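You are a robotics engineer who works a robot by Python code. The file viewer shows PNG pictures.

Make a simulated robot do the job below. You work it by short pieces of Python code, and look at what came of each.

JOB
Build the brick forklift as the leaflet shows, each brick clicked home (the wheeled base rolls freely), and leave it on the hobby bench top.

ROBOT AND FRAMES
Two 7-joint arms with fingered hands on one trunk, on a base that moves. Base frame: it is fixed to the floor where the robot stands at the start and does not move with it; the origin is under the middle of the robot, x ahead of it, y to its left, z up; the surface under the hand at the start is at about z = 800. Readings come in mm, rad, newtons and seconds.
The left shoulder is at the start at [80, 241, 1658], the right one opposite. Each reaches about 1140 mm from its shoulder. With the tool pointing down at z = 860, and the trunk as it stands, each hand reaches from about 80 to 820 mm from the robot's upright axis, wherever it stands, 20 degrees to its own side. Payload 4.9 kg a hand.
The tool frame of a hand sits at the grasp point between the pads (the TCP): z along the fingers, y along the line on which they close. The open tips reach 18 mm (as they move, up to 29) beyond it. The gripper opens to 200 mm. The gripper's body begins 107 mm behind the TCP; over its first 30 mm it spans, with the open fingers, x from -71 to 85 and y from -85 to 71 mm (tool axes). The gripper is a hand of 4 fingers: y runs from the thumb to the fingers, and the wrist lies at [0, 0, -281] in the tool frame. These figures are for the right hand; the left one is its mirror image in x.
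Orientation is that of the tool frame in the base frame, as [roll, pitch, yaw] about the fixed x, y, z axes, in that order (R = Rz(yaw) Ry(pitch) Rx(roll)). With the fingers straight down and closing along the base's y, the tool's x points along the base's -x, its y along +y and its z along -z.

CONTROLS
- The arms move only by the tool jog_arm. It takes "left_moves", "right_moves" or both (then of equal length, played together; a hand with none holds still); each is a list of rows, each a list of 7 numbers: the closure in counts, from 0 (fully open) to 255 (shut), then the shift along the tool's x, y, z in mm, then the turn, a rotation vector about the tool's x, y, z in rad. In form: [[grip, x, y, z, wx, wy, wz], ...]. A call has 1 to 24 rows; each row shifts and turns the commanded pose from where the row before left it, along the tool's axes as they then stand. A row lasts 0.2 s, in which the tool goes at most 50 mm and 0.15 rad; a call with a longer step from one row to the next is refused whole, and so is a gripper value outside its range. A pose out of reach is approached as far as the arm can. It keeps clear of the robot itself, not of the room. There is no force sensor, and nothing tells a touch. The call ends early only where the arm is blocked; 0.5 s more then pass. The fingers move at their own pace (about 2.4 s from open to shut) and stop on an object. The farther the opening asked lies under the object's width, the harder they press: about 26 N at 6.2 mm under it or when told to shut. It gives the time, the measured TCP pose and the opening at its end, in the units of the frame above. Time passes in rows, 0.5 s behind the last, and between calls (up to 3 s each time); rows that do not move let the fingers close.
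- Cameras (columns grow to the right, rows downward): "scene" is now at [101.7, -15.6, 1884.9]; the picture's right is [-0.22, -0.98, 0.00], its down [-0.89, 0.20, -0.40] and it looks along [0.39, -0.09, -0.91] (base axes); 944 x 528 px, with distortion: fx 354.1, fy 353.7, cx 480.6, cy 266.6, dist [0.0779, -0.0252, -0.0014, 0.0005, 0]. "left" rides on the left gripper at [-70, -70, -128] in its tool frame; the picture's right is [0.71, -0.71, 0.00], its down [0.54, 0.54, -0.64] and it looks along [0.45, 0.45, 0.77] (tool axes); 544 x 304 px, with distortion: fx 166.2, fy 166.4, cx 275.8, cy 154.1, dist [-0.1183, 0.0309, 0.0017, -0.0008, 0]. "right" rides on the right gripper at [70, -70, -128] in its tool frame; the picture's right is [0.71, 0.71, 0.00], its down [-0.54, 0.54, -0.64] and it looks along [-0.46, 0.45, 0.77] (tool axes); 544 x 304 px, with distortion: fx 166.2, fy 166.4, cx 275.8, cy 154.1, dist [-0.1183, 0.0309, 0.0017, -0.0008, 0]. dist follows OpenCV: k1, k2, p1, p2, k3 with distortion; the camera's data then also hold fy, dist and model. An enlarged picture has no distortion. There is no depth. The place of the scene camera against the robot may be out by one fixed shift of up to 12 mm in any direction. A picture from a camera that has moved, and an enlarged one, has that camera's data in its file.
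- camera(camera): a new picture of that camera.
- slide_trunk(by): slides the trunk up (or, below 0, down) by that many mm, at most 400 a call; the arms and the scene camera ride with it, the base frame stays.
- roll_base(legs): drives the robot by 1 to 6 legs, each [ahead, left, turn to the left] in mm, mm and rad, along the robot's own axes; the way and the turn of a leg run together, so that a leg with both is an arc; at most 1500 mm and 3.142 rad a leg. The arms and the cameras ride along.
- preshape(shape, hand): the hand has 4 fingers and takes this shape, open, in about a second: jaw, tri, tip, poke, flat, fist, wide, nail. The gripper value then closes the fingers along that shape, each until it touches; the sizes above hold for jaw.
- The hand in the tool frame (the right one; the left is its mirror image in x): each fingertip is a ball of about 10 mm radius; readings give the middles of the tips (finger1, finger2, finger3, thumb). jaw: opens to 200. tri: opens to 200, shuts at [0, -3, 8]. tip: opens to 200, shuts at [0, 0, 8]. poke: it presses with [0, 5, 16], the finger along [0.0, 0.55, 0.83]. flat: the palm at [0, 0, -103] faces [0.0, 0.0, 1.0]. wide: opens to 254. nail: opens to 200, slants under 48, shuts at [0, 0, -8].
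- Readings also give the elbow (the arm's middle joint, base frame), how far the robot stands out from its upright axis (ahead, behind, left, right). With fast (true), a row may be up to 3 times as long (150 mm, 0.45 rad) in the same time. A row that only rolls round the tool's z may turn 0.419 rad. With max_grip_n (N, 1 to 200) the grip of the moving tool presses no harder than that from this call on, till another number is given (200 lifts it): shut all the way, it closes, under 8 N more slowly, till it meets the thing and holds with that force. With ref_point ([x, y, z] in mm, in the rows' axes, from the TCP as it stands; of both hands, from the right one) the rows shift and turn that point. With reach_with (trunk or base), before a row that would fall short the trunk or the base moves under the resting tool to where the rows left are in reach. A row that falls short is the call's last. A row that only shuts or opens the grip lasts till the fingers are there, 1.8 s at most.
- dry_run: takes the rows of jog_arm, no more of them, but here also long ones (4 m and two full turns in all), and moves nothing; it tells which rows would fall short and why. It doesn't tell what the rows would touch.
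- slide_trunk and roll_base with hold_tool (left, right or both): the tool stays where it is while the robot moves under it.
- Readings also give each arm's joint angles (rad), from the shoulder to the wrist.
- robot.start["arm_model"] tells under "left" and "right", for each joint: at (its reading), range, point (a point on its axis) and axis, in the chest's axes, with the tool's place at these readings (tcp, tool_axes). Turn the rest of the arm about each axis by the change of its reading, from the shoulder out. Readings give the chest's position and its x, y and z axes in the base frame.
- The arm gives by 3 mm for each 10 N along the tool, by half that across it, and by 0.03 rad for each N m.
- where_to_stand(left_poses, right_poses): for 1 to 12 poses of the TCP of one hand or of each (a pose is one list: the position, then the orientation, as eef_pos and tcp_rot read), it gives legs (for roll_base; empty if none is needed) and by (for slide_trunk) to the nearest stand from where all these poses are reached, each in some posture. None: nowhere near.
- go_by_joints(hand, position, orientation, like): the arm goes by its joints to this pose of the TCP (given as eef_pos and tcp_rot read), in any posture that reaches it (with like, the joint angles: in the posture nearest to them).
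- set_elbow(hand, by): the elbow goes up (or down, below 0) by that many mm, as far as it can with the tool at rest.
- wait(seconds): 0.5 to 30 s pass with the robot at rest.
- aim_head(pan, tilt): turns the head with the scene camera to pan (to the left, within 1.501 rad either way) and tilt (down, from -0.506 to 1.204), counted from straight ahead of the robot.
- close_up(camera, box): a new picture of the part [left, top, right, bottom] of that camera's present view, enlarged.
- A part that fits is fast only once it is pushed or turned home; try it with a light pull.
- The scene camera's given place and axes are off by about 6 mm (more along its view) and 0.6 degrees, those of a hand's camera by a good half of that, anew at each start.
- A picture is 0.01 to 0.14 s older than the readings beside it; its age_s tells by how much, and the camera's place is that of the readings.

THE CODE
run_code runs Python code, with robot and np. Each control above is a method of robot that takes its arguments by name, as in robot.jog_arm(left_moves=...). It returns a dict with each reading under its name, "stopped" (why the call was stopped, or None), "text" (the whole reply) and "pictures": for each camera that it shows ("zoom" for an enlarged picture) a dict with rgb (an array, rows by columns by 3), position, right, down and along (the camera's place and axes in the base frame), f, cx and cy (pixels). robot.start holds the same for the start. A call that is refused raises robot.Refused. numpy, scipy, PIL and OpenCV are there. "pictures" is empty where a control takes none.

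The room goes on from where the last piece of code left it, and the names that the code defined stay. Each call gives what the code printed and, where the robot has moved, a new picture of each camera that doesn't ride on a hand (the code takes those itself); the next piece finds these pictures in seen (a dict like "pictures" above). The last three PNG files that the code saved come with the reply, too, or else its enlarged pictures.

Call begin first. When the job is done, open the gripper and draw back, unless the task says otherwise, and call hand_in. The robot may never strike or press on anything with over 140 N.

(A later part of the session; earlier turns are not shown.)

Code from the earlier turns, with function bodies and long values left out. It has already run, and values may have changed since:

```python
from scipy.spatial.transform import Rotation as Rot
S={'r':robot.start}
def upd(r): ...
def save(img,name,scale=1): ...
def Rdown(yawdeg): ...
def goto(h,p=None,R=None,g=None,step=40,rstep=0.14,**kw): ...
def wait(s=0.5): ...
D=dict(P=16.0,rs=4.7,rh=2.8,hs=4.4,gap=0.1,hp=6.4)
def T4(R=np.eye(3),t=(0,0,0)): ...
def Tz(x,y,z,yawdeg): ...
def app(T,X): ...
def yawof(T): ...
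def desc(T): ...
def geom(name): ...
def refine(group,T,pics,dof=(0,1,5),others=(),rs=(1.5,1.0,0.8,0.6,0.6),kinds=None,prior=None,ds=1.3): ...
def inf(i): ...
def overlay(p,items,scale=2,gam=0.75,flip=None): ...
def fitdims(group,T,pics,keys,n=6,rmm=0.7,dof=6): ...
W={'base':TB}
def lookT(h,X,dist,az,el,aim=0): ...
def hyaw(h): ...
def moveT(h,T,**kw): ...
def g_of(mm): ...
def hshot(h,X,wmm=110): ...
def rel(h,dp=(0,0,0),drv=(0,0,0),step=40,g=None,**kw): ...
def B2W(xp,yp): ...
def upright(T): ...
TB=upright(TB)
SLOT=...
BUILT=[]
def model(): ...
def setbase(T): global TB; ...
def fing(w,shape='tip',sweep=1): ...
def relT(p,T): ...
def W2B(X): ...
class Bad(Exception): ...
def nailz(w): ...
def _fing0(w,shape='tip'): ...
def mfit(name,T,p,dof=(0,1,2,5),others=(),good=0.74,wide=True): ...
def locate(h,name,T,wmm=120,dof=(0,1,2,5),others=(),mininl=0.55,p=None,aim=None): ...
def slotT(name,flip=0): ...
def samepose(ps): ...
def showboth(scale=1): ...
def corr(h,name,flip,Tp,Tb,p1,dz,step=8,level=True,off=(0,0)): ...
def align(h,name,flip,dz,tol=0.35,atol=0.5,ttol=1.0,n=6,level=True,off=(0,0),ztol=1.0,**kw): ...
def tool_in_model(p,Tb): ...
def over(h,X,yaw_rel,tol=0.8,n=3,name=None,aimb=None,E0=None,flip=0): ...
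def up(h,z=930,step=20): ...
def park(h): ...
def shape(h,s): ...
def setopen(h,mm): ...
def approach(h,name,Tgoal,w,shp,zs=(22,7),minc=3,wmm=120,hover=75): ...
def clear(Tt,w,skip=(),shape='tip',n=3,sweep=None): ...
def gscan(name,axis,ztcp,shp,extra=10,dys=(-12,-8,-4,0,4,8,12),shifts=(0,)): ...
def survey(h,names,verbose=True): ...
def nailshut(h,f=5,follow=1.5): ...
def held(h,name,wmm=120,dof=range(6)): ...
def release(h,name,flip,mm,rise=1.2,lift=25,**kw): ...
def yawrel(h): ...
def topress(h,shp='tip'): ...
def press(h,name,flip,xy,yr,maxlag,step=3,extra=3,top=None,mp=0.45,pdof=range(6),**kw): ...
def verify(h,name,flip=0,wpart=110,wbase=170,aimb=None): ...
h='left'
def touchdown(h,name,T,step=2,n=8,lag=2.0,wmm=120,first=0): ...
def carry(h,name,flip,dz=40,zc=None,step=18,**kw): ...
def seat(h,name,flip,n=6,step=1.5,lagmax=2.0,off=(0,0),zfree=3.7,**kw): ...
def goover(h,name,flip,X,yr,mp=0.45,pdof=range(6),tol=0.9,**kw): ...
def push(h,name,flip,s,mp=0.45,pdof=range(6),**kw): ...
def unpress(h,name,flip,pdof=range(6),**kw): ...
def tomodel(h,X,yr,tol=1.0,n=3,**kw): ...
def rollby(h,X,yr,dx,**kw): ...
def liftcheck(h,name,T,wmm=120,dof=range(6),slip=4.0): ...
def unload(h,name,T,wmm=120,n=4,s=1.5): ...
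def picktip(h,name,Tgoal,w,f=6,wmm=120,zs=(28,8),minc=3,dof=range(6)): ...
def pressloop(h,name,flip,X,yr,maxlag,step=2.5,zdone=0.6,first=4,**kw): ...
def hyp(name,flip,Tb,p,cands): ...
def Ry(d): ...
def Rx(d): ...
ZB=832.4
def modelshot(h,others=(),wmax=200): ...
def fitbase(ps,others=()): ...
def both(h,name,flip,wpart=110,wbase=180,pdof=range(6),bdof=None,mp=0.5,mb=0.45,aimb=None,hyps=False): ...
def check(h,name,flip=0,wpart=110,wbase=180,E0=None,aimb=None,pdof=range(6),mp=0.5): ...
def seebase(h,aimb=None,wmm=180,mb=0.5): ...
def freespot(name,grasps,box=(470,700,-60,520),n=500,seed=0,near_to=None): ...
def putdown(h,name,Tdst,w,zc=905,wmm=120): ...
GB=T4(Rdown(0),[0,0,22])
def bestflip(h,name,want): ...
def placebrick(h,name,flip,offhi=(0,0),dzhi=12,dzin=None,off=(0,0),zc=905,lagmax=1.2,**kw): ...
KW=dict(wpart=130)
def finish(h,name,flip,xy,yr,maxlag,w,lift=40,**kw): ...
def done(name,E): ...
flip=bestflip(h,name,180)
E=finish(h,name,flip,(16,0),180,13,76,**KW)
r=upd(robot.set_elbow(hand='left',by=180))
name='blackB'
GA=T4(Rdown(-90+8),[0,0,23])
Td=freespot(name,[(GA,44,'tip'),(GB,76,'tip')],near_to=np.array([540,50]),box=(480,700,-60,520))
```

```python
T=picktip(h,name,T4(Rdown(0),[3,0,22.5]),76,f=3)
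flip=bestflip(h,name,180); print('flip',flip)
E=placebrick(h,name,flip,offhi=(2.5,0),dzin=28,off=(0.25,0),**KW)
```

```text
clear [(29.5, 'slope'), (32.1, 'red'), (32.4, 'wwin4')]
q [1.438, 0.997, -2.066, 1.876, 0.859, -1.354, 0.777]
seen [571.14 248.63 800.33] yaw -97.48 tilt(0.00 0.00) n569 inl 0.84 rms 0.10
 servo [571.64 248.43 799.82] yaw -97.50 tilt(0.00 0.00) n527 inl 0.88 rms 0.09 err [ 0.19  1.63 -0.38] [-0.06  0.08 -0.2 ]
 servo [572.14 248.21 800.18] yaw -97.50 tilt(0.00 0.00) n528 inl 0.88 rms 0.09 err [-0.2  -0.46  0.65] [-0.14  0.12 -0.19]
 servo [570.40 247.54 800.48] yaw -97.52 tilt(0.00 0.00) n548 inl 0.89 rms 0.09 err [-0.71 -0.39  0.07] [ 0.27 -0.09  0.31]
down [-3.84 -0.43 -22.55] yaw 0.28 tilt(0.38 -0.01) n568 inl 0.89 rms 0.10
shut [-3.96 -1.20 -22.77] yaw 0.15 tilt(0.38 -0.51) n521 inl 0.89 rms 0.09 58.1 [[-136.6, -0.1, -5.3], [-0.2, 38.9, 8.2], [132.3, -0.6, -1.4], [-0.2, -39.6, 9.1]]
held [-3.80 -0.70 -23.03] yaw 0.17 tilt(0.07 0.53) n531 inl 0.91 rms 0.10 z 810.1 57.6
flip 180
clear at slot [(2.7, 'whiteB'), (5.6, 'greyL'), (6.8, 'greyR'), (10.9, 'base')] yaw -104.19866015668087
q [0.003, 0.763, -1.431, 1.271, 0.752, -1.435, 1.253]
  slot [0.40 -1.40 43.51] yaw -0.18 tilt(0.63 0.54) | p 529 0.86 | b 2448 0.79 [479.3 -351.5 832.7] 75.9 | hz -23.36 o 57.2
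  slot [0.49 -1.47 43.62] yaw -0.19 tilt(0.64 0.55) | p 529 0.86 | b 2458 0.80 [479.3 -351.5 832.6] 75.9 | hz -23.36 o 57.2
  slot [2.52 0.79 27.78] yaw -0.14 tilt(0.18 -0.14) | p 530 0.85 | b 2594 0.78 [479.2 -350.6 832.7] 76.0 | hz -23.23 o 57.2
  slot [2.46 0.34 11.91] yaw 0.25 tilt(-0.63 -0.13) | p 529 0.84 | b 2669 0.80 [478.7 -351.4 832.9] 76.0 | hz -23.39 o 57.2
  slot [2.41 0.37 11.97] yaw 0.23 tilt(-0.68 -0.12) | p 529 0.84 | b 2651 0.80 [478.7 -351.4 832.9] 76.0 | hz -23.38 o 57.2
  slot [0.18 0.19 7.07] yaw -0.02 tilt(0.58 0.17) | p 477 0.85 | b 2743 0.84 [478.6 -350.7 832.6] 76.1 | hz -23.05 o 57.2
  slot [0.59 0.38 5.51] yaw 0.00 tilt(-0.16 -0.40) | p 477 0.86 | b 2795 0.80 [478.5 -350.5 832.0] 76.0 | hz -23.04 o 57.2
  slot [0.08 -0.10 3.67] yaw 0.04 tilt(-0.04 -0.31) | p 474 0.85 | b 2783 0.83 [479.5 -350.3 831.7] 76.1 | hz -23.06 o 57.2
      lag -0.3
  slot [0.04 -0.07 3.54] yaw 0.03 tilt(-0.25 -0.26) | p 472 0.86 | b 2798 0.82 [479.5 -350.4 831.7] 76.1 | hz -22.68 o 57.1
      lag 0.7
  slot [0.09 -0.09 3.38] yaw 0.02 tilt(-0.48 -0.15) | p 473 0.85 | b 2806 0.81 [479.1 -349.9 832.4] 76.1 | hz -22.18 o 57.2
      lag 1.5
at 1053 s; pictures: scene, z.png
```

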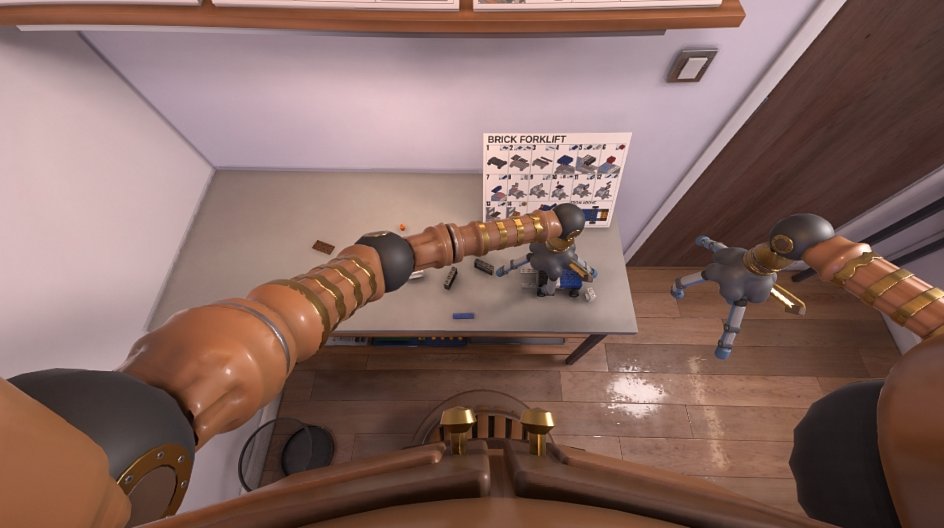

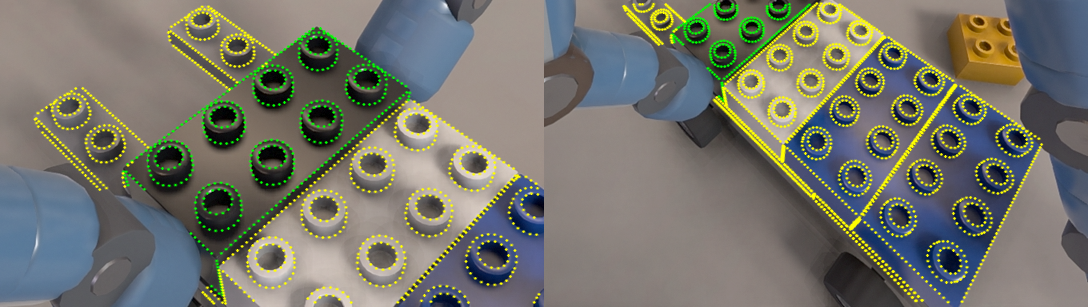

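```python
E=finish(h,name,flip,(45.5,0),180,14,76,**KW); done(name,E)
gscan('red','y',23,'tip'); gscan('red','x',23,'tip')
```

```text
slot [0.14 -0.09 3.26] yaw 0.02 tilt(-0.54 -0.14) | p 484 0.82 | b 2643 0.81 [480.1 -350.1 831.4] 76.0 | hz -61.87 o 77.7
  slot [-0.79 0.83 4.38] yaw 0.62 tilt(0.44 -1.18) | p 318 0.76 | b 2488 0.80 [480.1 -350.1 831.4] 76.0 | hz -60.78 o 0.3
  slot [-0.99 1.18 4.83] yaw 0.79 tilt(0.45 -1.36) | p 252 0.69 | b 2474 0.79 [480.6 -349.5 832.4] 76.0 | hz -48.78 o 0.3
  slot [-1.27 0.91 4.06] yaw 0.49 tilt(1.58 -1.27) | p 221 0.66 | b 2477 0.80 [478.9 -351.0 832.0] 75.9 | hz -44.99 o 0.3
  slot [-1.30 1.04 4.37] yaw 0.57 tilt(1.46 -1.39) | p 230 0.71 | b 2554 0.80 [480.1 -350.1 832.0] 76.1 | hz -43.77 o 0.3
      tool [46.14  0.09 54.54]
  slot [-0.09 -0.14 2.90] yaw 0.09 tilt(-0.14 -0.02) | p 210 0.72 | b 2541 0.81 [478.8 -351.1 831.9] 76.1 | hz -42.80 o 0.3
      tool [46.   -1.19 52.11] lag 1.6
  slot [-1.30 1.04 4.08] yaw 0.45 tilt(0.79 -1.57) | p 210 0.70 | b 2409 0.81 [479.4 -351.2 832.7] 76.0 | hz -41.26 o 0.3
      tool [45.73 -1.61 51.75] lag 3.7
  slot [-0.21 -0.14 2.73] yaw -0.10 tilt(-0.56 -0.06) | p 208 0.70 | b 2582 0.79 [479.5 -351.1 832.7] 76.0 | hz -42.43 o 0.3
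      tool [45.76 -1.58 51.57] lag 6.0
  slot [-0.02 -0.12 2.30] yaw 0.04 tilt(-0.82 -0.21) | p 205 0.63 | b 2518 0.81 [479.3 -352.8 831.5] 76.0 | hz -42.31 o 0.3
      tool [45.74 -1.67 51.02] lag 8.0
  slot [-0.19 -0.01 0.42] yaw 0.02 tilt(-0.94 -0.45) | p 212 0.75 | b 2568 0.81 [477.9 -353.5 831.8] 76.0 | hz -42.20 o 0.3
      tool [45.83 -1.78 49.04] lag 8.5
  slot [-0.29 -0.15 -0.17] yaw -0.07 tilt(-0.17 0.15) | p 208 0.79 | b 2573 0.80 [478.8 -352.0 833.2] 76.0 | hz -42.32 o 0.3
      tool [45.91 -1.66 48.56] lag 10.5
  slot [-0.03 0.18 0.60] yaw 0.12 tilt(-1.15 -0.17) | p 510 0.85 | b 2882 0.83 [479.3 -350.1 831.8] 76.0 | hz -60.29 o 89.6
  slot [-0.03 0.13 0.62] yaw 0.18 tilt(-1.18 -0.14) | p 510 0.86 | b 2770 0.84 [479.4 -350.1 831.9] 76.0 | hz -60.22 o 89.6
VERIFY blackB [-0.12 0.08 0.48] yaw 0.14 tilt(-1.02 -0.06) corner heights [0.17 0.23 0.74 0.8 ] n780 inl 0.82 rms 0.13 n2767 inl 0.84 rms 0.12
BUILT ['black34', 'black24', 'greyL', 'greyR', 'blue2', 'blue1', 'whiteB', 'blackB']
red y shift 0 -12:6 orange | -8:9 wwin4 | -4:10 wwin4 | 0:12 wwin4 | 4:15 wwin4 | 8:18 wwin4 | 12:21 wwin4
red x shift 0 -12:-2 wwin4 | -8:-7 wwin4 | -4:-12 wwin4 | 0:-12 wwin4 | 4:-6 wwin4 | 8:2 slope | 12:-0 slope
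at 1087 s; pictures: scene, z.png
```

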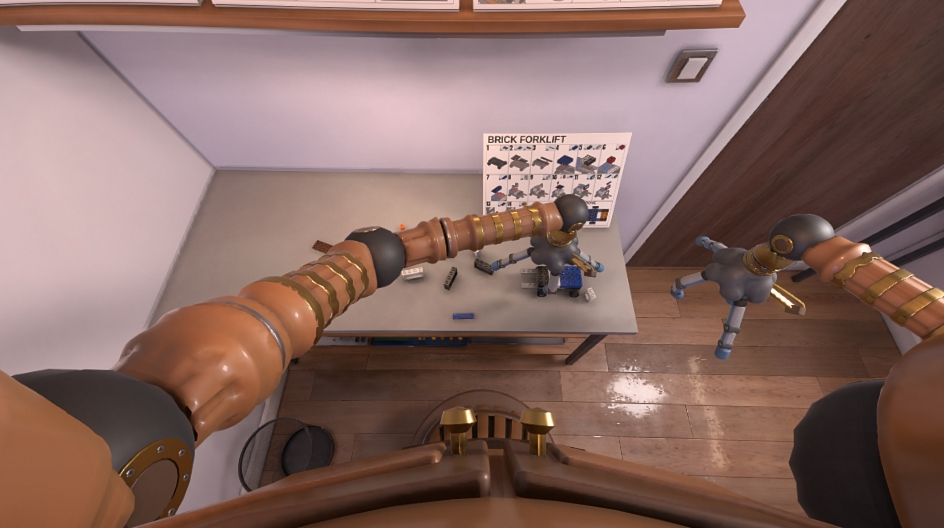

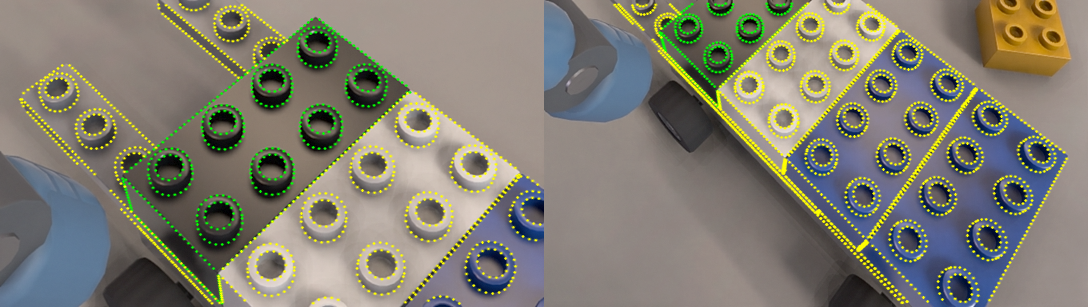

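```python
BUILT.remove('blackB')
topress(h); S['E']=(E,)
goover(h,name,flip,[48,0,53],180,tol=0.6,**KW)
for k in range(7):
    E,lag=push(h,name,flip,4 if k==0 else 2.5,**KW)
    if lag>13 or S['E'][2][2,3]<828: break
unpress(h,name,flip,**KW); E=verify(h,name,flip,wpart=130)
moveT(h,TB@T4(Rdown(90),[48,0,75])); E=verify(h,name,flip,wpart=130)
```

```text
slot [-0.17 0.11 0.55] yaw 0.08 tilt(-0.82 0.02) | p 318 0.84 | b 2537 0.83 [479.3 -350.1 831.8] 76.0 | hz -60.36 o 0.3
  slot [-0.26 0.01 0.20] yaw 0.03 tilt(-0.47 0.09) | p 288 0.83 | b 2512 0.81 [479.9 -351.5 832.0] 75.9 | hz -52.35 o 0.3
  slot [-0.39 -0.02 0.17] yaw -0.02 tilt(-0.18 0.08) | p 266 0.77 | b 2522 0.81 [479.0 -351.3 831.3] 76.0 | hz -47.38 o 0.3
  slot [-0.40 -0.04 0.07] yaw -0.03 tilt(-0.06 0.09) | p 266 0.74 | b 2544 0.80 [479.6 -349.3 831.4] 75.9 | hz -45.87 o 0.3
  slot [-0.38 0.00 0.22] yaw 0.00 tilt(-0.23 0.12) | p 274 0.78 | b 2502 0.79 [478.2 -350.0 831.4] 76.0 | hz -46.67 o 0.3
      tool [48.8   0.34 53.29]
  slot [-0.40 -0.02 0.21] yaw -0.03 tilt(-0.26 0.16) | p 249 0.79 | b 2532 0.80 [479.9 -349.7 832.4] 76.0 | hz -42.11 o 0.3
      tool [49.39  0.02 48.71] lag -0.6
  slot [-0.35 0.02 0.30] yaw 0.03 tilt(-0.40 0.16) | p 240 0.79 | b 2517 0.81 [479.7 -350.7 833.2] 75.9 | hz -41.76 o 0.3
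      tool [49.37  0.04 48.45] lag 1.7
  slot [-0.31 -0.01 0.15] yaw 0.05 tilt(-0.36 0.05) | p 238 0.79 | b 2474 0.79 [479.6 -351.1 833.3] 75.9 | hz -41.76 o 0.3
      tool [49.41  0.01 48.3 ] lag 4.0
  slot [-0.30 -0.14 -0.20] yaw -0.00 tilt(-0.08 0.38) | p 244 0.62 | b 2515 0.80 [479.5 -351.2 833.2] 75.9 | hz -41.72 o 0.3
      tool [49.79  0.05 47.92] lag 6.1
  slot [-0.29 -0.10 -0.22] yaw -0.04 tilt(-0.05 0.29) | p 241 0.63 | b 2515 0.79 [479.8 -352.2 830.6] 76.0 | hz -41.50 o 0.3
      tool [49.89  0.1  47.67] lag 8.4
  slot [-0.28 -0.13 -0.28] yaw 0.12 tilt(1.44 0.30) | p 240 0.68 | b 2510 0.79 [479.8 -352.3 830.5] 75.9 | hz -41.51 o 0.3
      tool [49.87  0.13 47.62] lag 10.8
  slot [-0.13 -0.14 -0.19] yaw 0.28 tilt(0.81 0.42) | p 242 0.70 | b 2502 0.80 [479.4 -354.0 832.8] 75.9 | hz -41.25 o 0.3
      tool [49.93  0.23 47.44] lag 13.1
Traceback (most recent call last):
  File "code96", line 8, in <module>
    unpress(h,name,flip,**KW); E=verify(h,name,flip,wpart=130)
    ~~~~~~~^^^^^^^^^^^^^^^^^^
  File "code71", line 22, in unpress
    S['E']=check(h,name,flip,E0=S['E'][0],pdof=pdof,**kw); showboth(); return S['E']
           ~~~~~^^^^^^^^^^^^^^^^^^^^^^^^^^^^^^^^^^^^^^^^^
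  File "code86", line 45, in check
    return both(h,name,flip,wpart,wbase,pdof=pdof,mp=mp,hyps=True)
  File "code86", line 37, in both
    showboth(); raise Bad('bad fit part %s base %s'%(inf(ip),inf(ib)))
                ^^^^^^^^^^^^^^^^^^^^^^^^^^^^^^^^^^^^^^^^^^^^^^^^^^^^^^
Bad: bad fit part n516 inl 0.85 rms 0.11 base n2798 inl 0.44 rms 0.16
at 1117 s; pictures: scene, z.png
```

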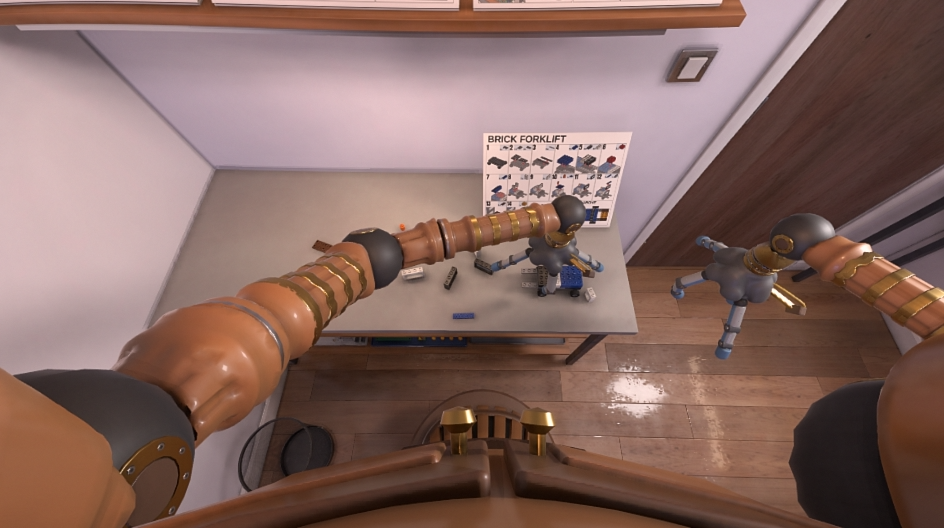

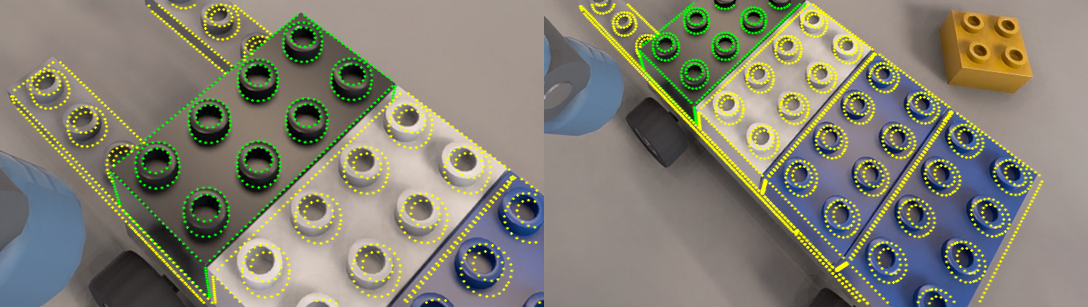

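```python
_fitbase=fitbase
def fitbase(ps,others=()):
    global TB
    Tb,ib=_fitbase(ps,others)
    if ib['inl']<0.66:
        T0=TB.copy()
        for dx in(3,-3,6,-6,9,-9):
            TB=T0@T4(t=[dx,0,0]); T1,i1=refine(model(),Tz(*TB[:2,3],ZB,yawof(TB)),ps,dof=(0,1,5),others=others,rs=(2,1.5,1,.7),ds=2.5)
            if i1['inl']>ib['inl']-0.1:
                TB=T1; T1,i1=_fitbase(ps,others)
                if i1['inl']>ib['inl']: Tb,ib=T1,i1
            if ib['inl']>=0.7: break
        TB=T0
    return Tb,ib
E=verify(h,name,flip,wpart=130)
moveT(h,TB@T4(Rdown(90),[48,0,75])); E=verify(h,name,flip,wpart=130)
```

```text
slot [-0.04 -0.15 -0.16] yaw 0.06 tilt(0.73 0.11) | p 511 0.86 | b 2773 0.86 [479.8 -350.6 832.2] 75.8 | hz -58.41 o 90.3
VERIFY blackB [-0.17 -0.12 -0.18] yaw 0.10 tilt(0.95 0.13) corner heights [ 0.15  0.01 -0.37 -0.51] n811 inl 0.81 rms 0.12 n2773 inl 0.85 rms 0.12
  slot [-0.24 0.09 0.04] yaw -0.06 tilt(0.73 0.12) | p 569 0.83 | b 2669 0.79 [479.8 -351.0 832.7] 75.9 | hz -69.06 o 90.3
VERIFY blackB [-0.20 0.15 0.17] yaw -0.03 tilt(0.63 -0.06) corner heights [ 0.31  0.38 -0.03  0.03] n1125 inl 0.81 rms 0.13 n2669 inl 0.79 rms 0.12
at 1122 s; pictures: scene, z.png
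```

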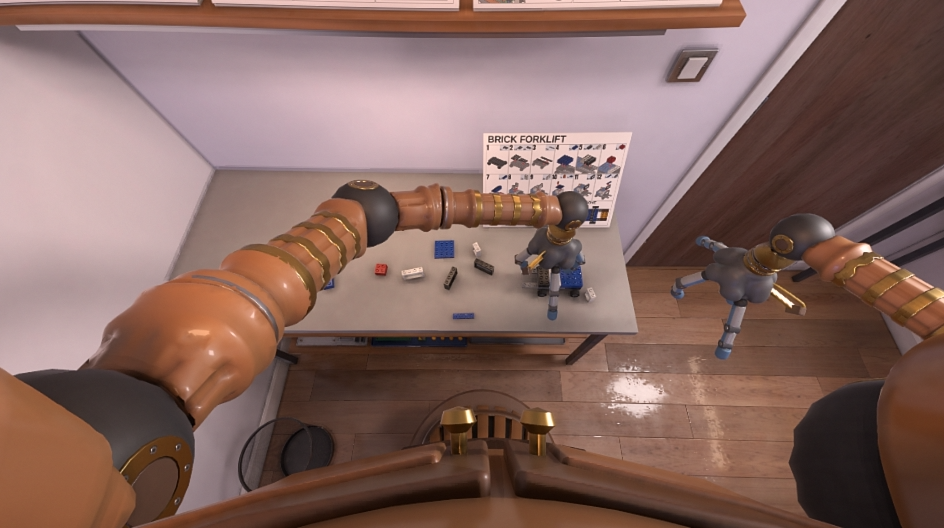

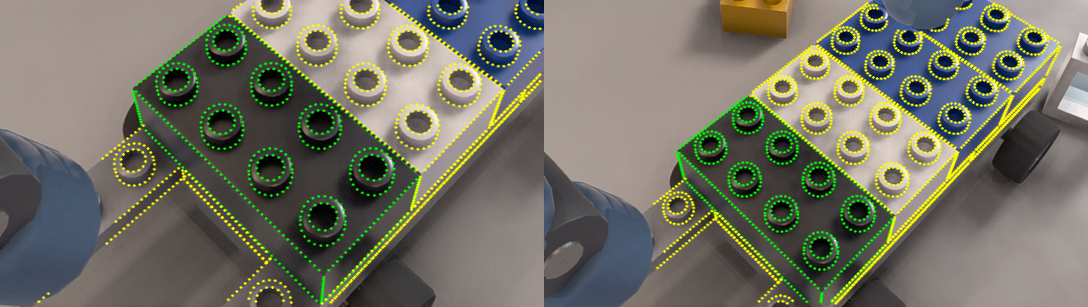

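```python
done(name,E)
up(h,940); setopen(h,200)
Tl=lookT(h,app(TB,[0,32,10]),260,-14,22,aim=8); print(desc(Tl),clear(Tl,200,n=3),app(Tl,[c for c,r in fing(200)])[:,2].min())
Th=Tl.copy(); Th[2,3]=950; moveT(h,Th); goto(h,Tl[:3,3],Tl[:3,:3],step=15); wait(1)
ps=[hshot(h,app(TB,[x,32,8]),90) for x in(-32,36)]
save(np.vstack([overlay(q,[],scale=2,gam=0.6) for q in ps]),'z.png')
```

```text
BUILT ['black34', 'black24', 'greyL', 'greyR', 'blue2', 'blue1', 'whiteB', 'blackB']
[349.46 -316.66 853.96] yaw 33.40 tilt(19.22 -4.52) [(20.2, 'blue2'), (22.5, 'wwinB'), (32.6, 'black34')] 819.4829660924789
at 1130 s; pictures: scene, z.png
```

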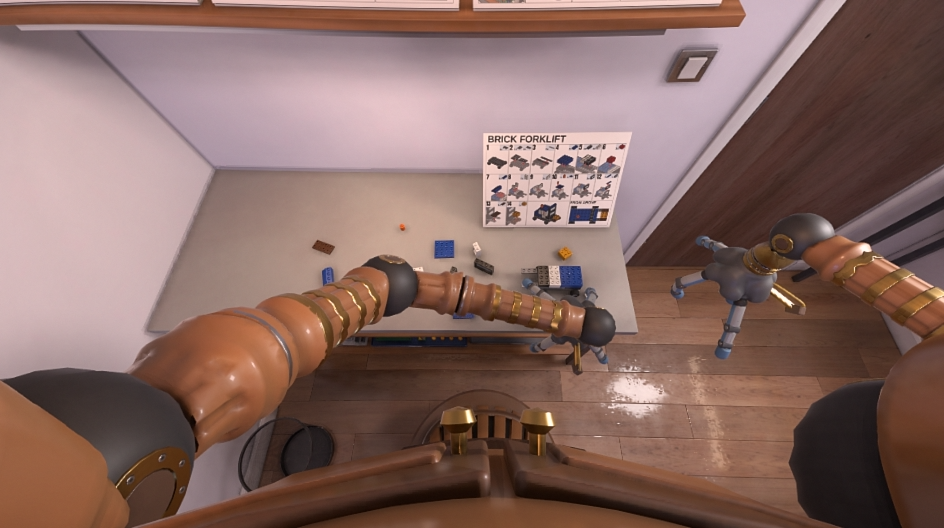

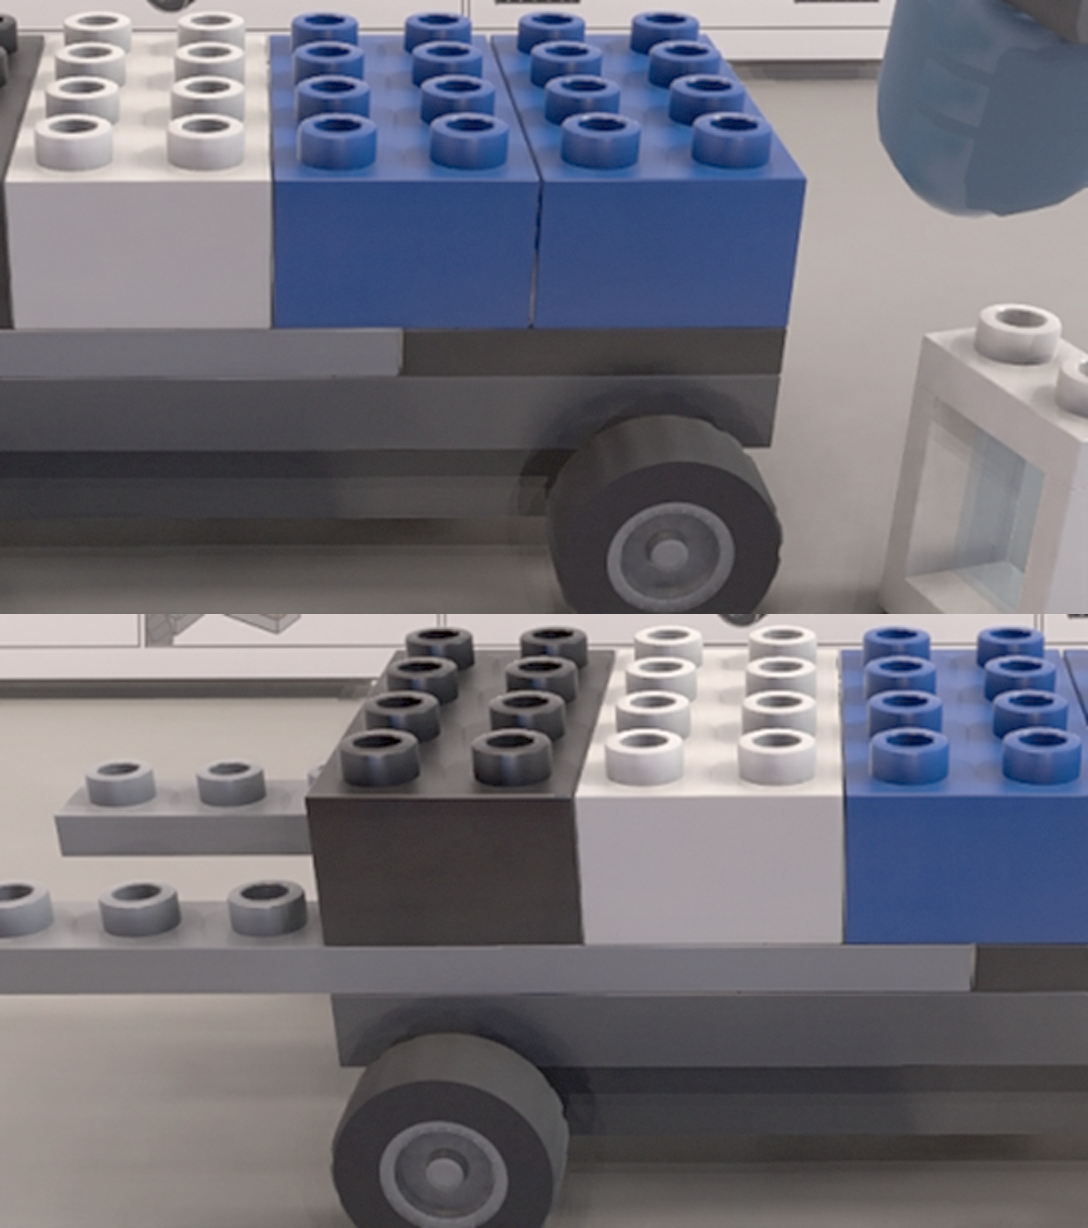

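```python
up(h,950); BUILT.remove('blackB')
moveT(h,TB@T4(Rdown(180),[46,0,90])); topress(h); S['E']=(np.eye(4),)
goover(h,name,flip,[45.5,0,53],180,tol=0.6,**KW)
for k in range(7):
    E,lag=push(h,name,flip,5 if k==0 else 3,**KW)
    if lag>13.5: break
unpress(h,name,flip,**KW); E=verify(h,name,flip,wpart=130)
```

```text
slot [0.12 -0.13 -0.26] yaw 0.04 tilt(0.37 -0.03) | p 458 0.81 | b 2590 0.83 [479.4 -351.6 832.2] 75.8 | hz -83.91 o 0.1
  slot [-0.39 -0.11 -0.21] yaw -0.01 tilt(0.21 0.37) | p 271 0.68 | b 2566 0.80 [478.8 -351.4 831.9] 75.8 | hz -53.38 o 0.1
  slot [-0.41 -0.09 -0.28] yaw -0.04 tilt(0.30 0.20) | p 237 0.66 | b 2553 0.82 [479.5 -351.8 831.6] 75.8 | hz -47.19 o 0.1
      tool [45.31 -0.65 53.3 ]
  slot [-0.35 -0.22 -0.54] yaw -0.11 tilt(0.34 0.53) | p 205 0.69 | b 2555 0.83 [479.1 -351.2 832.4] 75.9 | hz -42.31 o 0.1
      tool [46.03 -0.86 48.16] lag -0.1
  slot [-0.31 -0.18 -0.47] yaw -0.05 tilt(0.21 0.31) | p 198 0.68 | b 2485 0.81 [478.9 -352.9 833.2] 75.8 | hz -41.87 o 0.1
      tool [46.07 -0.96 47.8 ] lag 2.5
  slot [-0.32 -0.17 -0.43] yaw -0.03 tilt(0.17 0.39) | p 203 0.69 | b 2520 0.82 [479.8 -352.8 832.4] 75.8 | hz -41.78 o 0.1
      tool [46.07 -1.12 47.74] lag 5.4
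  slot [-0.25 -0.12 -0.34] yaw 0.02 tilt(-0.04 0.27) | p 202 0.72 | b 2515 0.82 [478.2 -352.8 832.2] 75.8 | hz -41.62 o 0.1
      tool [46.11 -1.15 47.68] lag 8.4
  slot [-0.32 -0.20 -0.57] yaw -0.08 tilt(0.24 0.39) | p 202 0.71 | b 2534 0.82 [479.6 -354.5 833.1] 75.8 | hz -41.70 o 0.1
      tool [46.2  -1.22 47.53] lag 11.2
  slot [-0.37 -0.16 -0.50] yaw -0.07 tilt(0.32 0.35) | p 200 0.71 | b 2556 0.81 [479.5 -355.2 833.0] 75.7 | hz -41.57 o 0.1
      tool [46.21 -1.25 47.47] lag 14.2
  slot [-0.04 -0.11 -0.14] yaw 0.05 tilt(0.74 0.06) | p 511 0.84 | b 2850 0.84 [479.8 -351.5 832.3] 75.7 | hz -59.99 o 88.1
  slot [0.03 -0.02 0.01] yaw 0.07 tilt(0.55 -0.01) | p 507 0.85 | b 2772 0.84 [479.8 -351.5 832.5] 75.7 | hz -59.70 o 88.1
VERIFY blackB [-0.14 -0.09 -0.18] yaw 0.09 tilt(0.91 0.08) corner heights [ 0.11  0.03 -0.39 -0.47] n922 inl 0.80 rms 0.13 n2736 inl 0.83 rms 0.12
at 1163 s; pictures: scene, z.png
```

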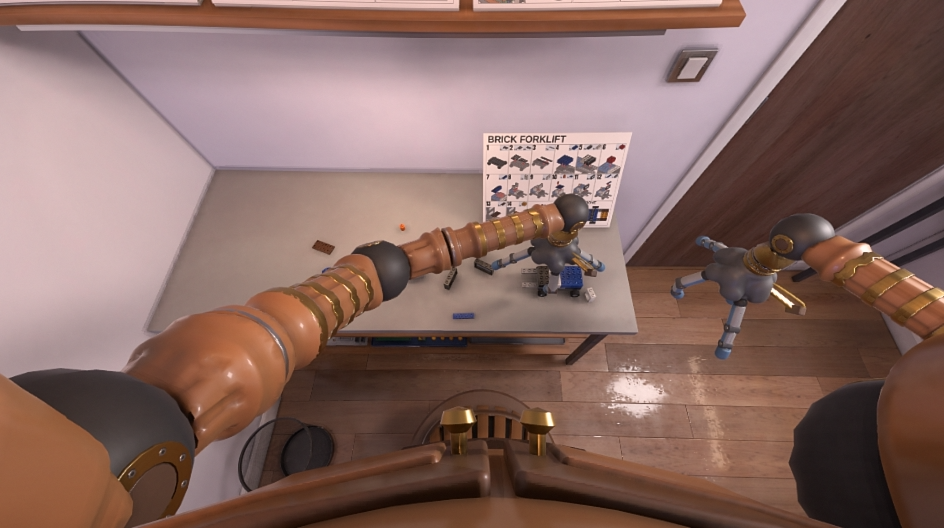

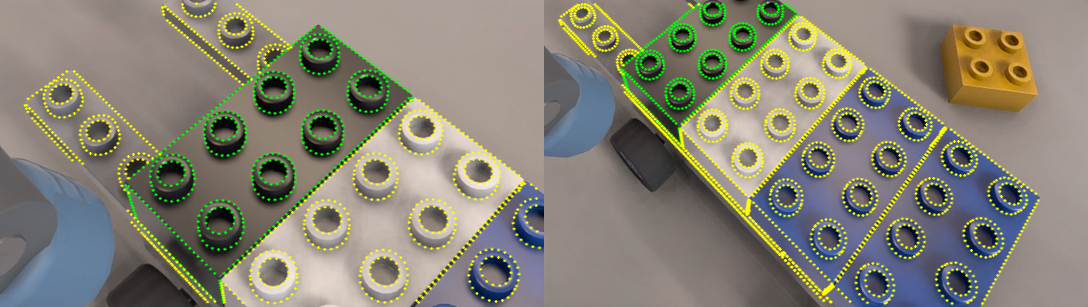

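```python
done(name,E)
name='red'; KW=dict(wpart=110)
T=picktip(h,name,T4(Rdown(180+2),[0,0,23.5]),44,f=4)
flip=bestflip(h,name,180); print('flip',flip)
E=placebrick(h,name,flip,zc=920,**KW)
```

```text
BUILT ['black34', 'black24', 'greyL', 'greyR', 'blue2', 'blue1', 'whiteB', 'blackB']
clear [(12.9, 'wwin4'), (31.0, 'orange'), (82.6, 'slope')]
q [1.101, 1.093, -2.019, 1.682, 1.011, -1.227, -0.812]
seen [645.69 173.35 799.70] yaw -17.70 tilt(0.00 0.00) n337 inl 0.96 rms 0.07
 servo [647.10 172.84 799.65] yaw -17.60 tilt(0.00 0.00) n293 inl 0.93 rms 0.07 err [ 0.89 -0.18 -0.37] [ 0.03 -0.17 -0.08]
 servo [646.86 173.59 799.95] yaw -17.53 tilt(0.00 0.00) n319 inl 0.92 rms 0.08 err [-0.34  0.36  0.06] [ 0.03 -0.1  -0.03]
down [0.49 -0.19 -23.43] yaw 177.96 tilt(0.14 -0.11) n325 inl 0.92 rms 0.08
shut [0.61 0.59 -23.18] yaw 178.19 tilt(-0.02 0.86) n301 inl 0.91 rms 0.08 25.1 [[-125.4, 0.4, 0.7], [0.1, 23.5, 9.5], [126.1, 1.3, 1.3], [-0.1, -22.5, 8.0]]
held [0.60 0.08 -23.57] yaw 178.20 tilt(-0.03 0.04) n291 inl 0.90 rms 0.08 z 807.8 23.7
flip 0
clear at slot [(2.7, 'blue1'), (11.1, 'whiteB'), (12.0, 'blue2'), (21.8, 'greyR')] yaw -102.43976542282049
q [-0.206, 0.766, -1.229, 1.14, 0.714, -1.478, 1.258]
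  slot [0.54 2.04 42.42] yaw -0.22 tilt(0.04 0.16) | p 291 0.92 | b 2006 0.77 [479.0 -351.7 831.7] 75.8 | hz -23.63 o 23.7
  slot [-0.44 -0.64 13.98] yaw -0.29 tilt(0.29 -0.62) | p 296 0.90 | b 2193 0.77 [479.9 -352.4 832.8] 75.7 | hz -23.29 o 23.8
  slot [-0.47 -0.60 14.05] yaw -0.24 tilt(0.27 -0.58) | p 296 0.89 | b 2192 0.75 [480.0 -352.4 832.8] 75.7 | hz -23.24 o 23.8
  slot [-0.58 -0.52 5.08] yaw 0.26 tilt(-0.02 -0.01) | p 296 0.89 | b 2306 0.73 [479.5 -353.5 832.8] 75.7 | hz -23.17 o 23.8
  slot [0.14 0.35 5.96] yaw 0.25 tilt(0.07 -0.14) | p 296 0.90 | b 2278 0.75 [480.1 -352.2 832.2] 75.7 | hz -23.15 o 23.8
  slot [-0.06 0.12 4.11] yaw 0.23 tilt(0.04 0.05) | p 296 0.90 | b 2361 0.74 [479.9 -352.7 833.1] 75.7 | hz -23.18 o 23.8
      lag -0.3
  slot [0.20 -0.16 3.19] yaw -0.01 tilt(0.29 -0.03) | p 299 0.89 | b 2351 0.73 [479.9 -352.8 831.7] 75.8 | hz -23.12 o 24.1
      lag 0.2
  slot [0.21 -0.11 2.96] yaw -0.00 tilt(0.24 0.01) | p 301 0.90 | b 2393 0.73 [480.1 -352.9 833.0] 75.8 | hz -22.68 o 24.3
      lag 1.0
  slot [0.21 -0.12 2.81] yaw 0.03 tilt(0.27 0.33) | p 302 0.91 | b 2424 0.73 [479.9 -353.2 833.0] 75.8 | hz -22.41 o 24.2
      lag 2.1
at 1200 s; pictures: scene, z.png
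```

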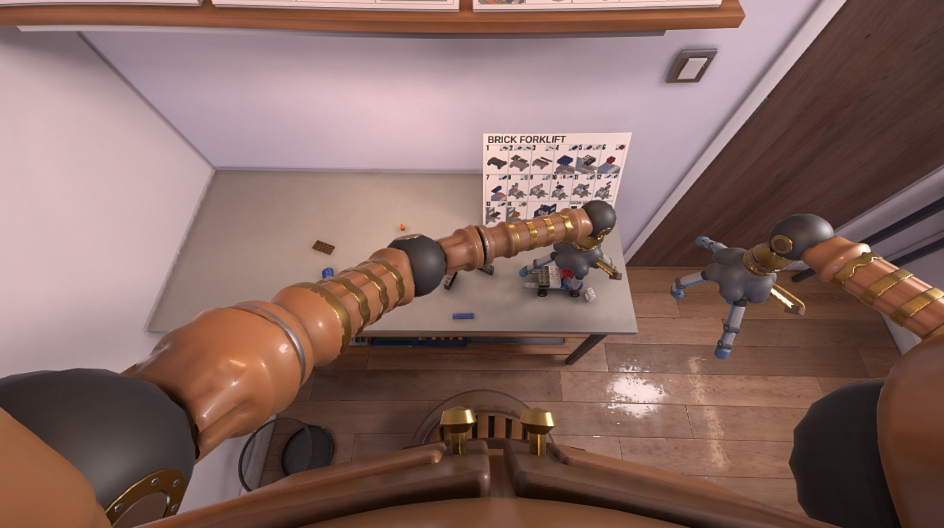

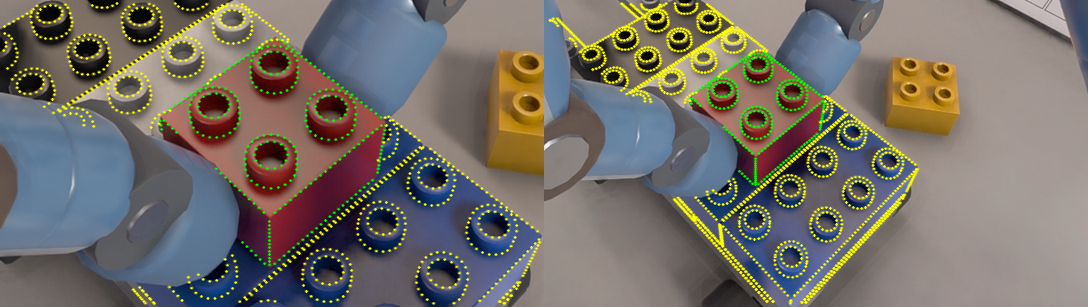

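```python
def press2(h,X,yr,target,step=2.5,first=5,name=None,lat=4.0,near_tol=0.8,shots=None):
    """press down at X (model frame, X[2] = start height of the TCP) until the arm lags by target mm"""
    oth=[] if name is None else [(name,TB@T4(t=np.array(SLOT[name])+[0,0,2]))]
    def look():
        wait(0.5); p=modelshot(h,oth,180); Tb,ib=fitbase([p],oth)
        if ib['inl']<0.45: save(overlay(p,[(model(),Tb,(255,0,0))]),'z.png'); raise Bad('base '+inf(ib))
        setbase(Tb); return p,ib
    Rg=Rdown(yr) if np.isscalar(yr) else yr
    for k in range(5):
        p,ib=look(); Tt=TB@T4(Rg,X); dp=Tt[:3,3]-p['toolv'][:3,3]; drv=Rot.from_matrix(Tt[:3,:3]@p['toolv'][:3,:3].T).as_rotvec()
        if np.abs(dp).max()<near_tol or k==4: break
        if k==0 and dp[2]<-12: dp[2]+=6
        rel(h,dp,drv,step=10)
    t0=tool_in_model(p,TB)[:3,3]; cum=0; log=[]; lag=0
    try:
        for k in range(16):
            s=first if k==0 else step; rel(h,[0,0,-s],step=1.6); cum+=s; lag+=s; p,ib=look(); t=tool_in_model(p,TB)[:3,3]; lag=t[2]-t0[2]+cum
            log.append('(%.1f %.1f z%.2f lag%.1f %.2f)'%(*t,lag,ib['inl']))
            if lag>=target-0.5*step or np.abs(t[:2]-t0[:2]).max()>lat: break
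    finally:
        print('  press from',t0,' '.join(log)); rel(h,[0,0,max(lag,0)+3],step=2.5); rel(h,[0,0,15],step=8)
def finish(h,name,flip,xy,yr,target,w,lift=40,wopen=90,**kw):
    E=release(h,name,flip,w,rise=0.8,lift=lift,**kw)[0]
    if np.abs(E[:2,3]).max()>1.2 or abs(yawof(E))>2.5 or E[2,3]>4: showboth(); raise Bad('not seated')
    topress(h)
    press2(h,[xy[0],xy[1],SLOT[name][2]+3+geom(name)['h']+4+22],yr,target,name=name)
    setopen(h,wopen); return verify(h,name,flip,wpart=kw.get('wpart',110))
E=finish(h,name,flip,(-16,0),180,10,44,**KW); done(name,E)
gscan('slope','y',21,'tip',shifts=(3,))
```

```text
slot [0.18 -0.15 2.73] yaw 0.03 tilt(0.17 0.32) | p 301 0.93 | b 2405 0.72 [478.4 -352.5 830.9] 75.7 | hz -60.75 o 44.3
  press from [-15.95   0.15  73.79] (-16.2 -0.0 z70.75 lag2.0 0.73) (-16.3 -0.3 z69.91 lag3.6 0.74) (-16.2 -0.3 z68.37 lag4.6 0.71) (-16.1 -0.6 z67.14 lag5.9 0.72) (-16.2 -0.5 z67.11 lag8.3 0.72) (-16.2 -0.6 z67.00 lag10.7 0.71)
  slot [0.32 -0.20 -0.56] yaw -0.16 tilt(-0.01 -0.22) | p 291 0.92 | b 3240 0.78 [478.7 -352.3 832.1] 75.7 | hz -60.14 o 89.9
VERIFY red [0.28 -0.20 -0.59] yaw -0.16 tilt(0.04 -0.18) corner heights [-0.63 -0.53 -0.65 -0.55] n582 inl 0.91 rms 0.09 n3244 inl 0.78 rms 0.13
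BUILT ['black34', 'black24', 'greyL', 'greyR', 'blue2', 'blue1', 'whiteB', 'blackB', 'red']
slope y shift 3 -12:24 brown | -8:22 brown | -4:22 brown | 0:22 brown | 4:23 brown | 8:25 brown | 12:27 brown
at 1225 s; pictures: scene, z.png
```

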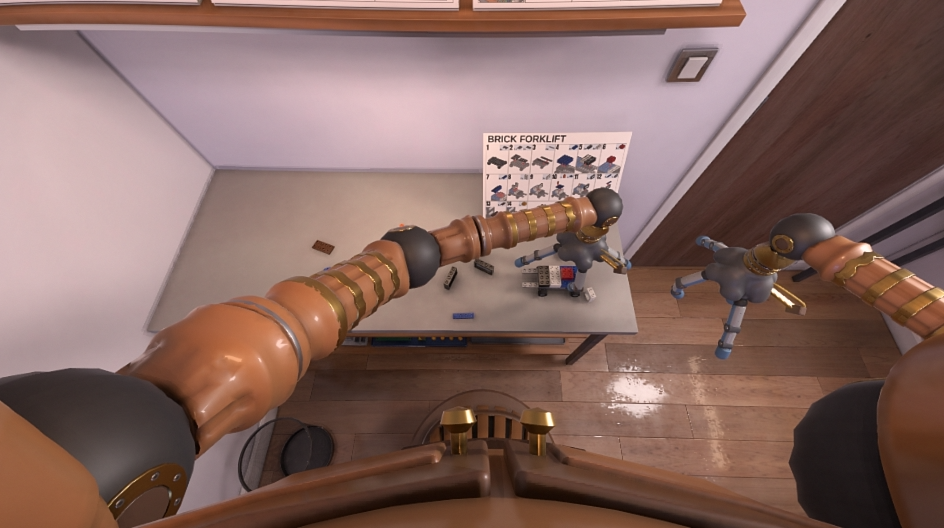

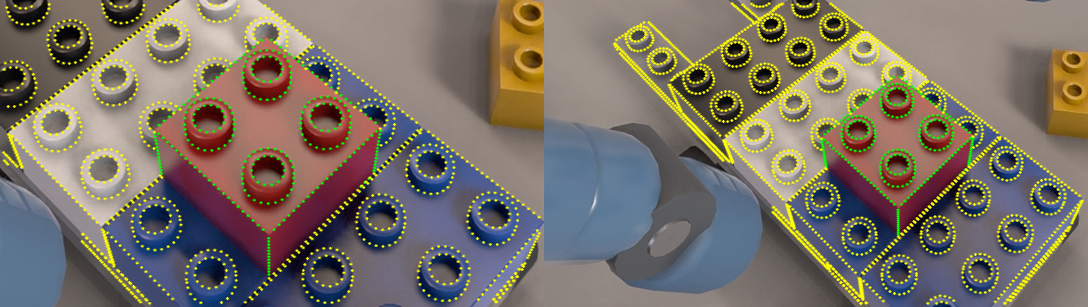

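```python
up(h,940); r=upd(robot.set_elbow(hand='left',by=120)); print(r['left_elbow'])
name='slope'; KW=dict(wpart=130)
Tw=W[name]@T4(Rdown(180),[3,0,90]); moveT(h,Tw,g=g_of(110)); wait(1)
p=hshot(h,app(W[name],[0,0,10]),120); T,i=mfit(name,W[name],p); print(desc(T),inf(i))
D.update(lip=3.2,xs=0.0); D0=dict(D); T=fitdims(name,T,[p],['lip','xs'],n=6,rmm=0.6,dof=(0,1,2,5))
save(overlay(p,[(name,T,(0,255,0))],scale=2),'z.png')
```

```text
[486.7, 15.1, 1394.3]
[654.94 336.58 800.59] yaw -89.08 tilt(0.00 0.00) n419 inl 0.89 rms 0.10
[654.93 336.58 800.59] yaw -89.07 tilt(0.00 0.00) n419 inl 0.88 rms 0.11 {'P': 16.0, 'rs': 4.8, 'rh': 3.05, 'hs': 4.0, 'gap': 0.25, 'hp': 6.4, 'lip': np.float64(3.5), 'xs': np.float64(-0.0)} 0.617
[654.93 336.57 800.57] yaw -89.08 tilt(0.00 0.00) n417 inl 0.93 rms 0.11 {'P': 16.0, 'rs': 4.8, 'rh': 3.05, 'hs': 4.0, 'gap': 0.25, 'hp': 6.4, 'lip': np.float64(3.8), 'xs': np.float64(-0.0)} 0.619
[654.94 336.58 800.60] yaw -89.09 tilt(0.00 0.00) n417 inl 0.94 rms 0.10 {'P': 16.0, 'rs': 4.8, 'rh': 3.05, 'hs': 4.0, 'gap': 0.25, 'hp': 6.4, 'lip': np.float64(4.1), 'xs': np.float64(-0.0)} 0.621
[654.96 336.62 800.67] yaw -89.09 tilt(0.00 0.00) n417 inl 0.94 rms 0.09 {'P': 16.0, 'rs': 4.8, 'rh': 3.05, 'hs': 4.0, 'gap': 0.25, 'hp': 6.4, 'lip': np.float64(4.4), 'xs': np.float64(-0.0)} 0.623
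[654.99 336.66 800.76] yaw -89.09 tilt(0.00 0.00) n419 inl 0.95 rms 0.09 {'P': 16.0, 'rs': 4.8, 'rh': 3.05, 'hs': 4.0, 'gap': 0.25, 'hp': 6.4, 'lip': np.float64(4.7), 'xs': np.float64(-0.0)} 0.624
[655.01 336.70 800.85] yaw -89.08 tilt(0.00 0.00) n419 inl 0.95 rms 0.09 {'P': 16.0, 'rs': 4.8, 'rh': 3.05, 'hs': 4.0, 'gap': 0.25, 'hp': 6.4, 'lip': np.float64(5.0), 'xs': np.float64(-0.0)} 0.625
at 1234 s; pictures: scene, z.png
```

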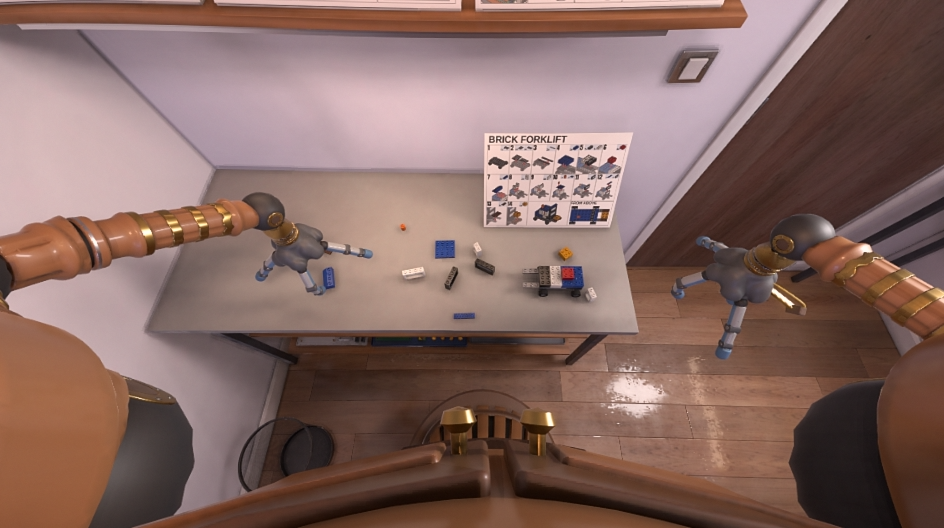

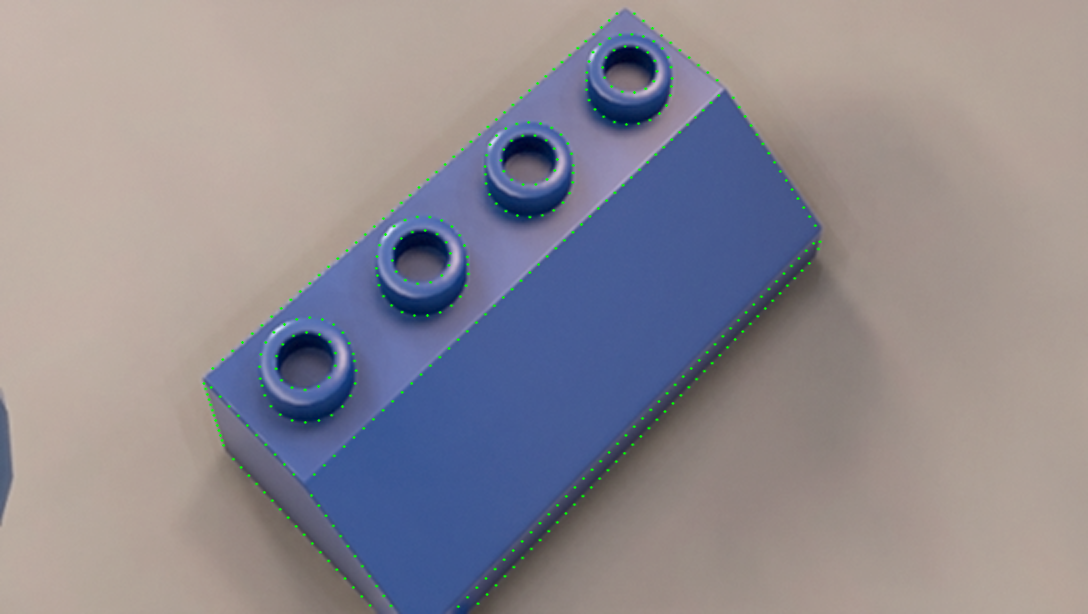

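```python
D['lip']=5.5; W[name]=T
T=picktip(h,name,T4(Rdown(180),[3.5,0,21.5]),76,f=4)
flip=0
E=placebrick(h,name,flip,zc=930,offhi=(-2.5,0),dzin=28,off=(-0.2,0),**KW)
```

```text
clear [(22.2, 'brown'), (79.7, 'wwin4'), (143.5, 'orange')]
q [1.211, 1.34, -2.232, 1.628, 1.237, -0.946, -2.279]
seen [654.47 337.29 800.85] yaw -89.14 tilt(0.00 0.00) n438 inl 0.91 rms 0.12
 servo [654.97 337.56 799.74] yaw -89.08 tilt(0.00 0.00) n403 inl 0.96 rms 0.09 err [ 1.26  0.31 -0.17] [-0.23 -0.05 -0.01]
 servo [655.44 338.10 799.29] yaw -89.01 tilt(0.00 0.00) n413 inl 0.95 rms 0.10 err [-0.7   0.2   0.35] [ 0.25 -0.17 -0.02]
 servo [655.15 337.66 800.53] yaw -89.17 tilt(0.00 0.00) n427 inl 0.95 rms 0.09 err [-0.23  0.66 -0.08] [-0.02  0.25 -0.01]
down [2.93 0.03 -21.40] yaw 179.95 tilt(0.05 -0.12) n430 inl 0.91 rms 0.10
shut [2.83 -0.52 -21.48] yaw 179.82 tilt(-0.22 -0.63) n402 inl 0.88 rms 0.10 60.1 [[-125.9, -0.1, 1.0], [-0.5, 39.1, 8.3], [126.7, -0.5, 0.5], [-0.4, -39.9, 8.3]]
held [2.84 -0.64 -21.41] yaw 179.93 tilt(-0.06 -0.55) n405 inl 0.90 rms 0.10 z 811.0 60.1
clear at slot [(5.8, 'blue2'), (11.2, 'blue1'), (16.0, 'red'), (20.9, 'blackB')] yaw -104.2164223166593
q [-0.323, 0.761, -1.072, 1.056, 0.658, -1.497, 1.187]
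  slot [1.97 0.23 52.72] yaw -0.33 tilt(1.03 -0.26) | p 410 0.87 | b 2390 0.71 [478.5 -353.8 831.6] 75.7 | hz -21.81 o 59.3
  slot [2.27 0.28 52.59] yaw -0.33 tilt(1.01 -0.29) | p 410 0.87 | b 2390 0.71 [478.6 -353.8 831.6] 75.7 | hz -21.81 o 59.3
  slot [-3.13 0.85 28.31] yaw 0.07 tilt(0.09 -0.22) | p 410 0.86 | b 3032 0.72 [479.1 -352.8 832.3] 75.7 | hz -21.87 o 59.3
  slot [-2.13 0.61 11.96] yaw 0.09 tilt(-0.06 -0.32) | p 410 0.87 | b 3109 0.75 [478.2 -353.9 833.3] 75.7 | hz -21.81 o 59.3
  slot [-2.06 0.58 12.09] yaw 0.08 tilt(-0.04 -0.30) | p 410 0.86 | b 3111 0.73 [478.2 -353.8 833.2] 75.7 | hz -21.81 o 59.3
  slot [-0.32 0.09 5.83] yaw 0.08 tilt(-0.09 0.29) | p 410 0.85 | b 3095 0.74 [480.4 -352.4 833.0] 75.7 | hz -21.82 o 59.3
  slot [0.12 -0.14 3.54] yaw 0.04 tilt(-0.07 0.17) | p 410 0.86 | b 3023 0.72 [480.2 -352.4 832.5] 75.6 | hz -21.90 o 59.3
      lag -0.7
  slot [0.19 -0.58 2.85] yaw -0.23 tilt(1.04 0.33) | p 410 0.86 | b 3029 0.72 [479.1 -353.6 832.1] 75.5 | hz -21.71 o 59.3
      lag -0.1
  slot [0.20 -0.57 2.69] yaw -0.22 tilt(1.23 0.31) | p 412 0.86 | b 3041 0.72 [479.3 -354.3 831.4] 75.6 | hz -21.25 o 59.6
      lag 0.8
  slot [0.22 -0.53 2.58] yaw -0.15 tilt(1.07 0.39) | p 417 0.85 | b 3017 0.73 [480.3 -353.4 833.0] 75.6 | hz -20.17 o 61.5
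      lag 1.1
  slot [0.19 -0.53 2.61] yaw -0.22 tilt(1.30 0.29) | p 417 0.85 | b 3030 0.73 [479.1 -353.7 832.0] 75.6 | hz -18.81 o 61.9
      lag 1.3
at 1274 s; pictures: scene, z.png
```

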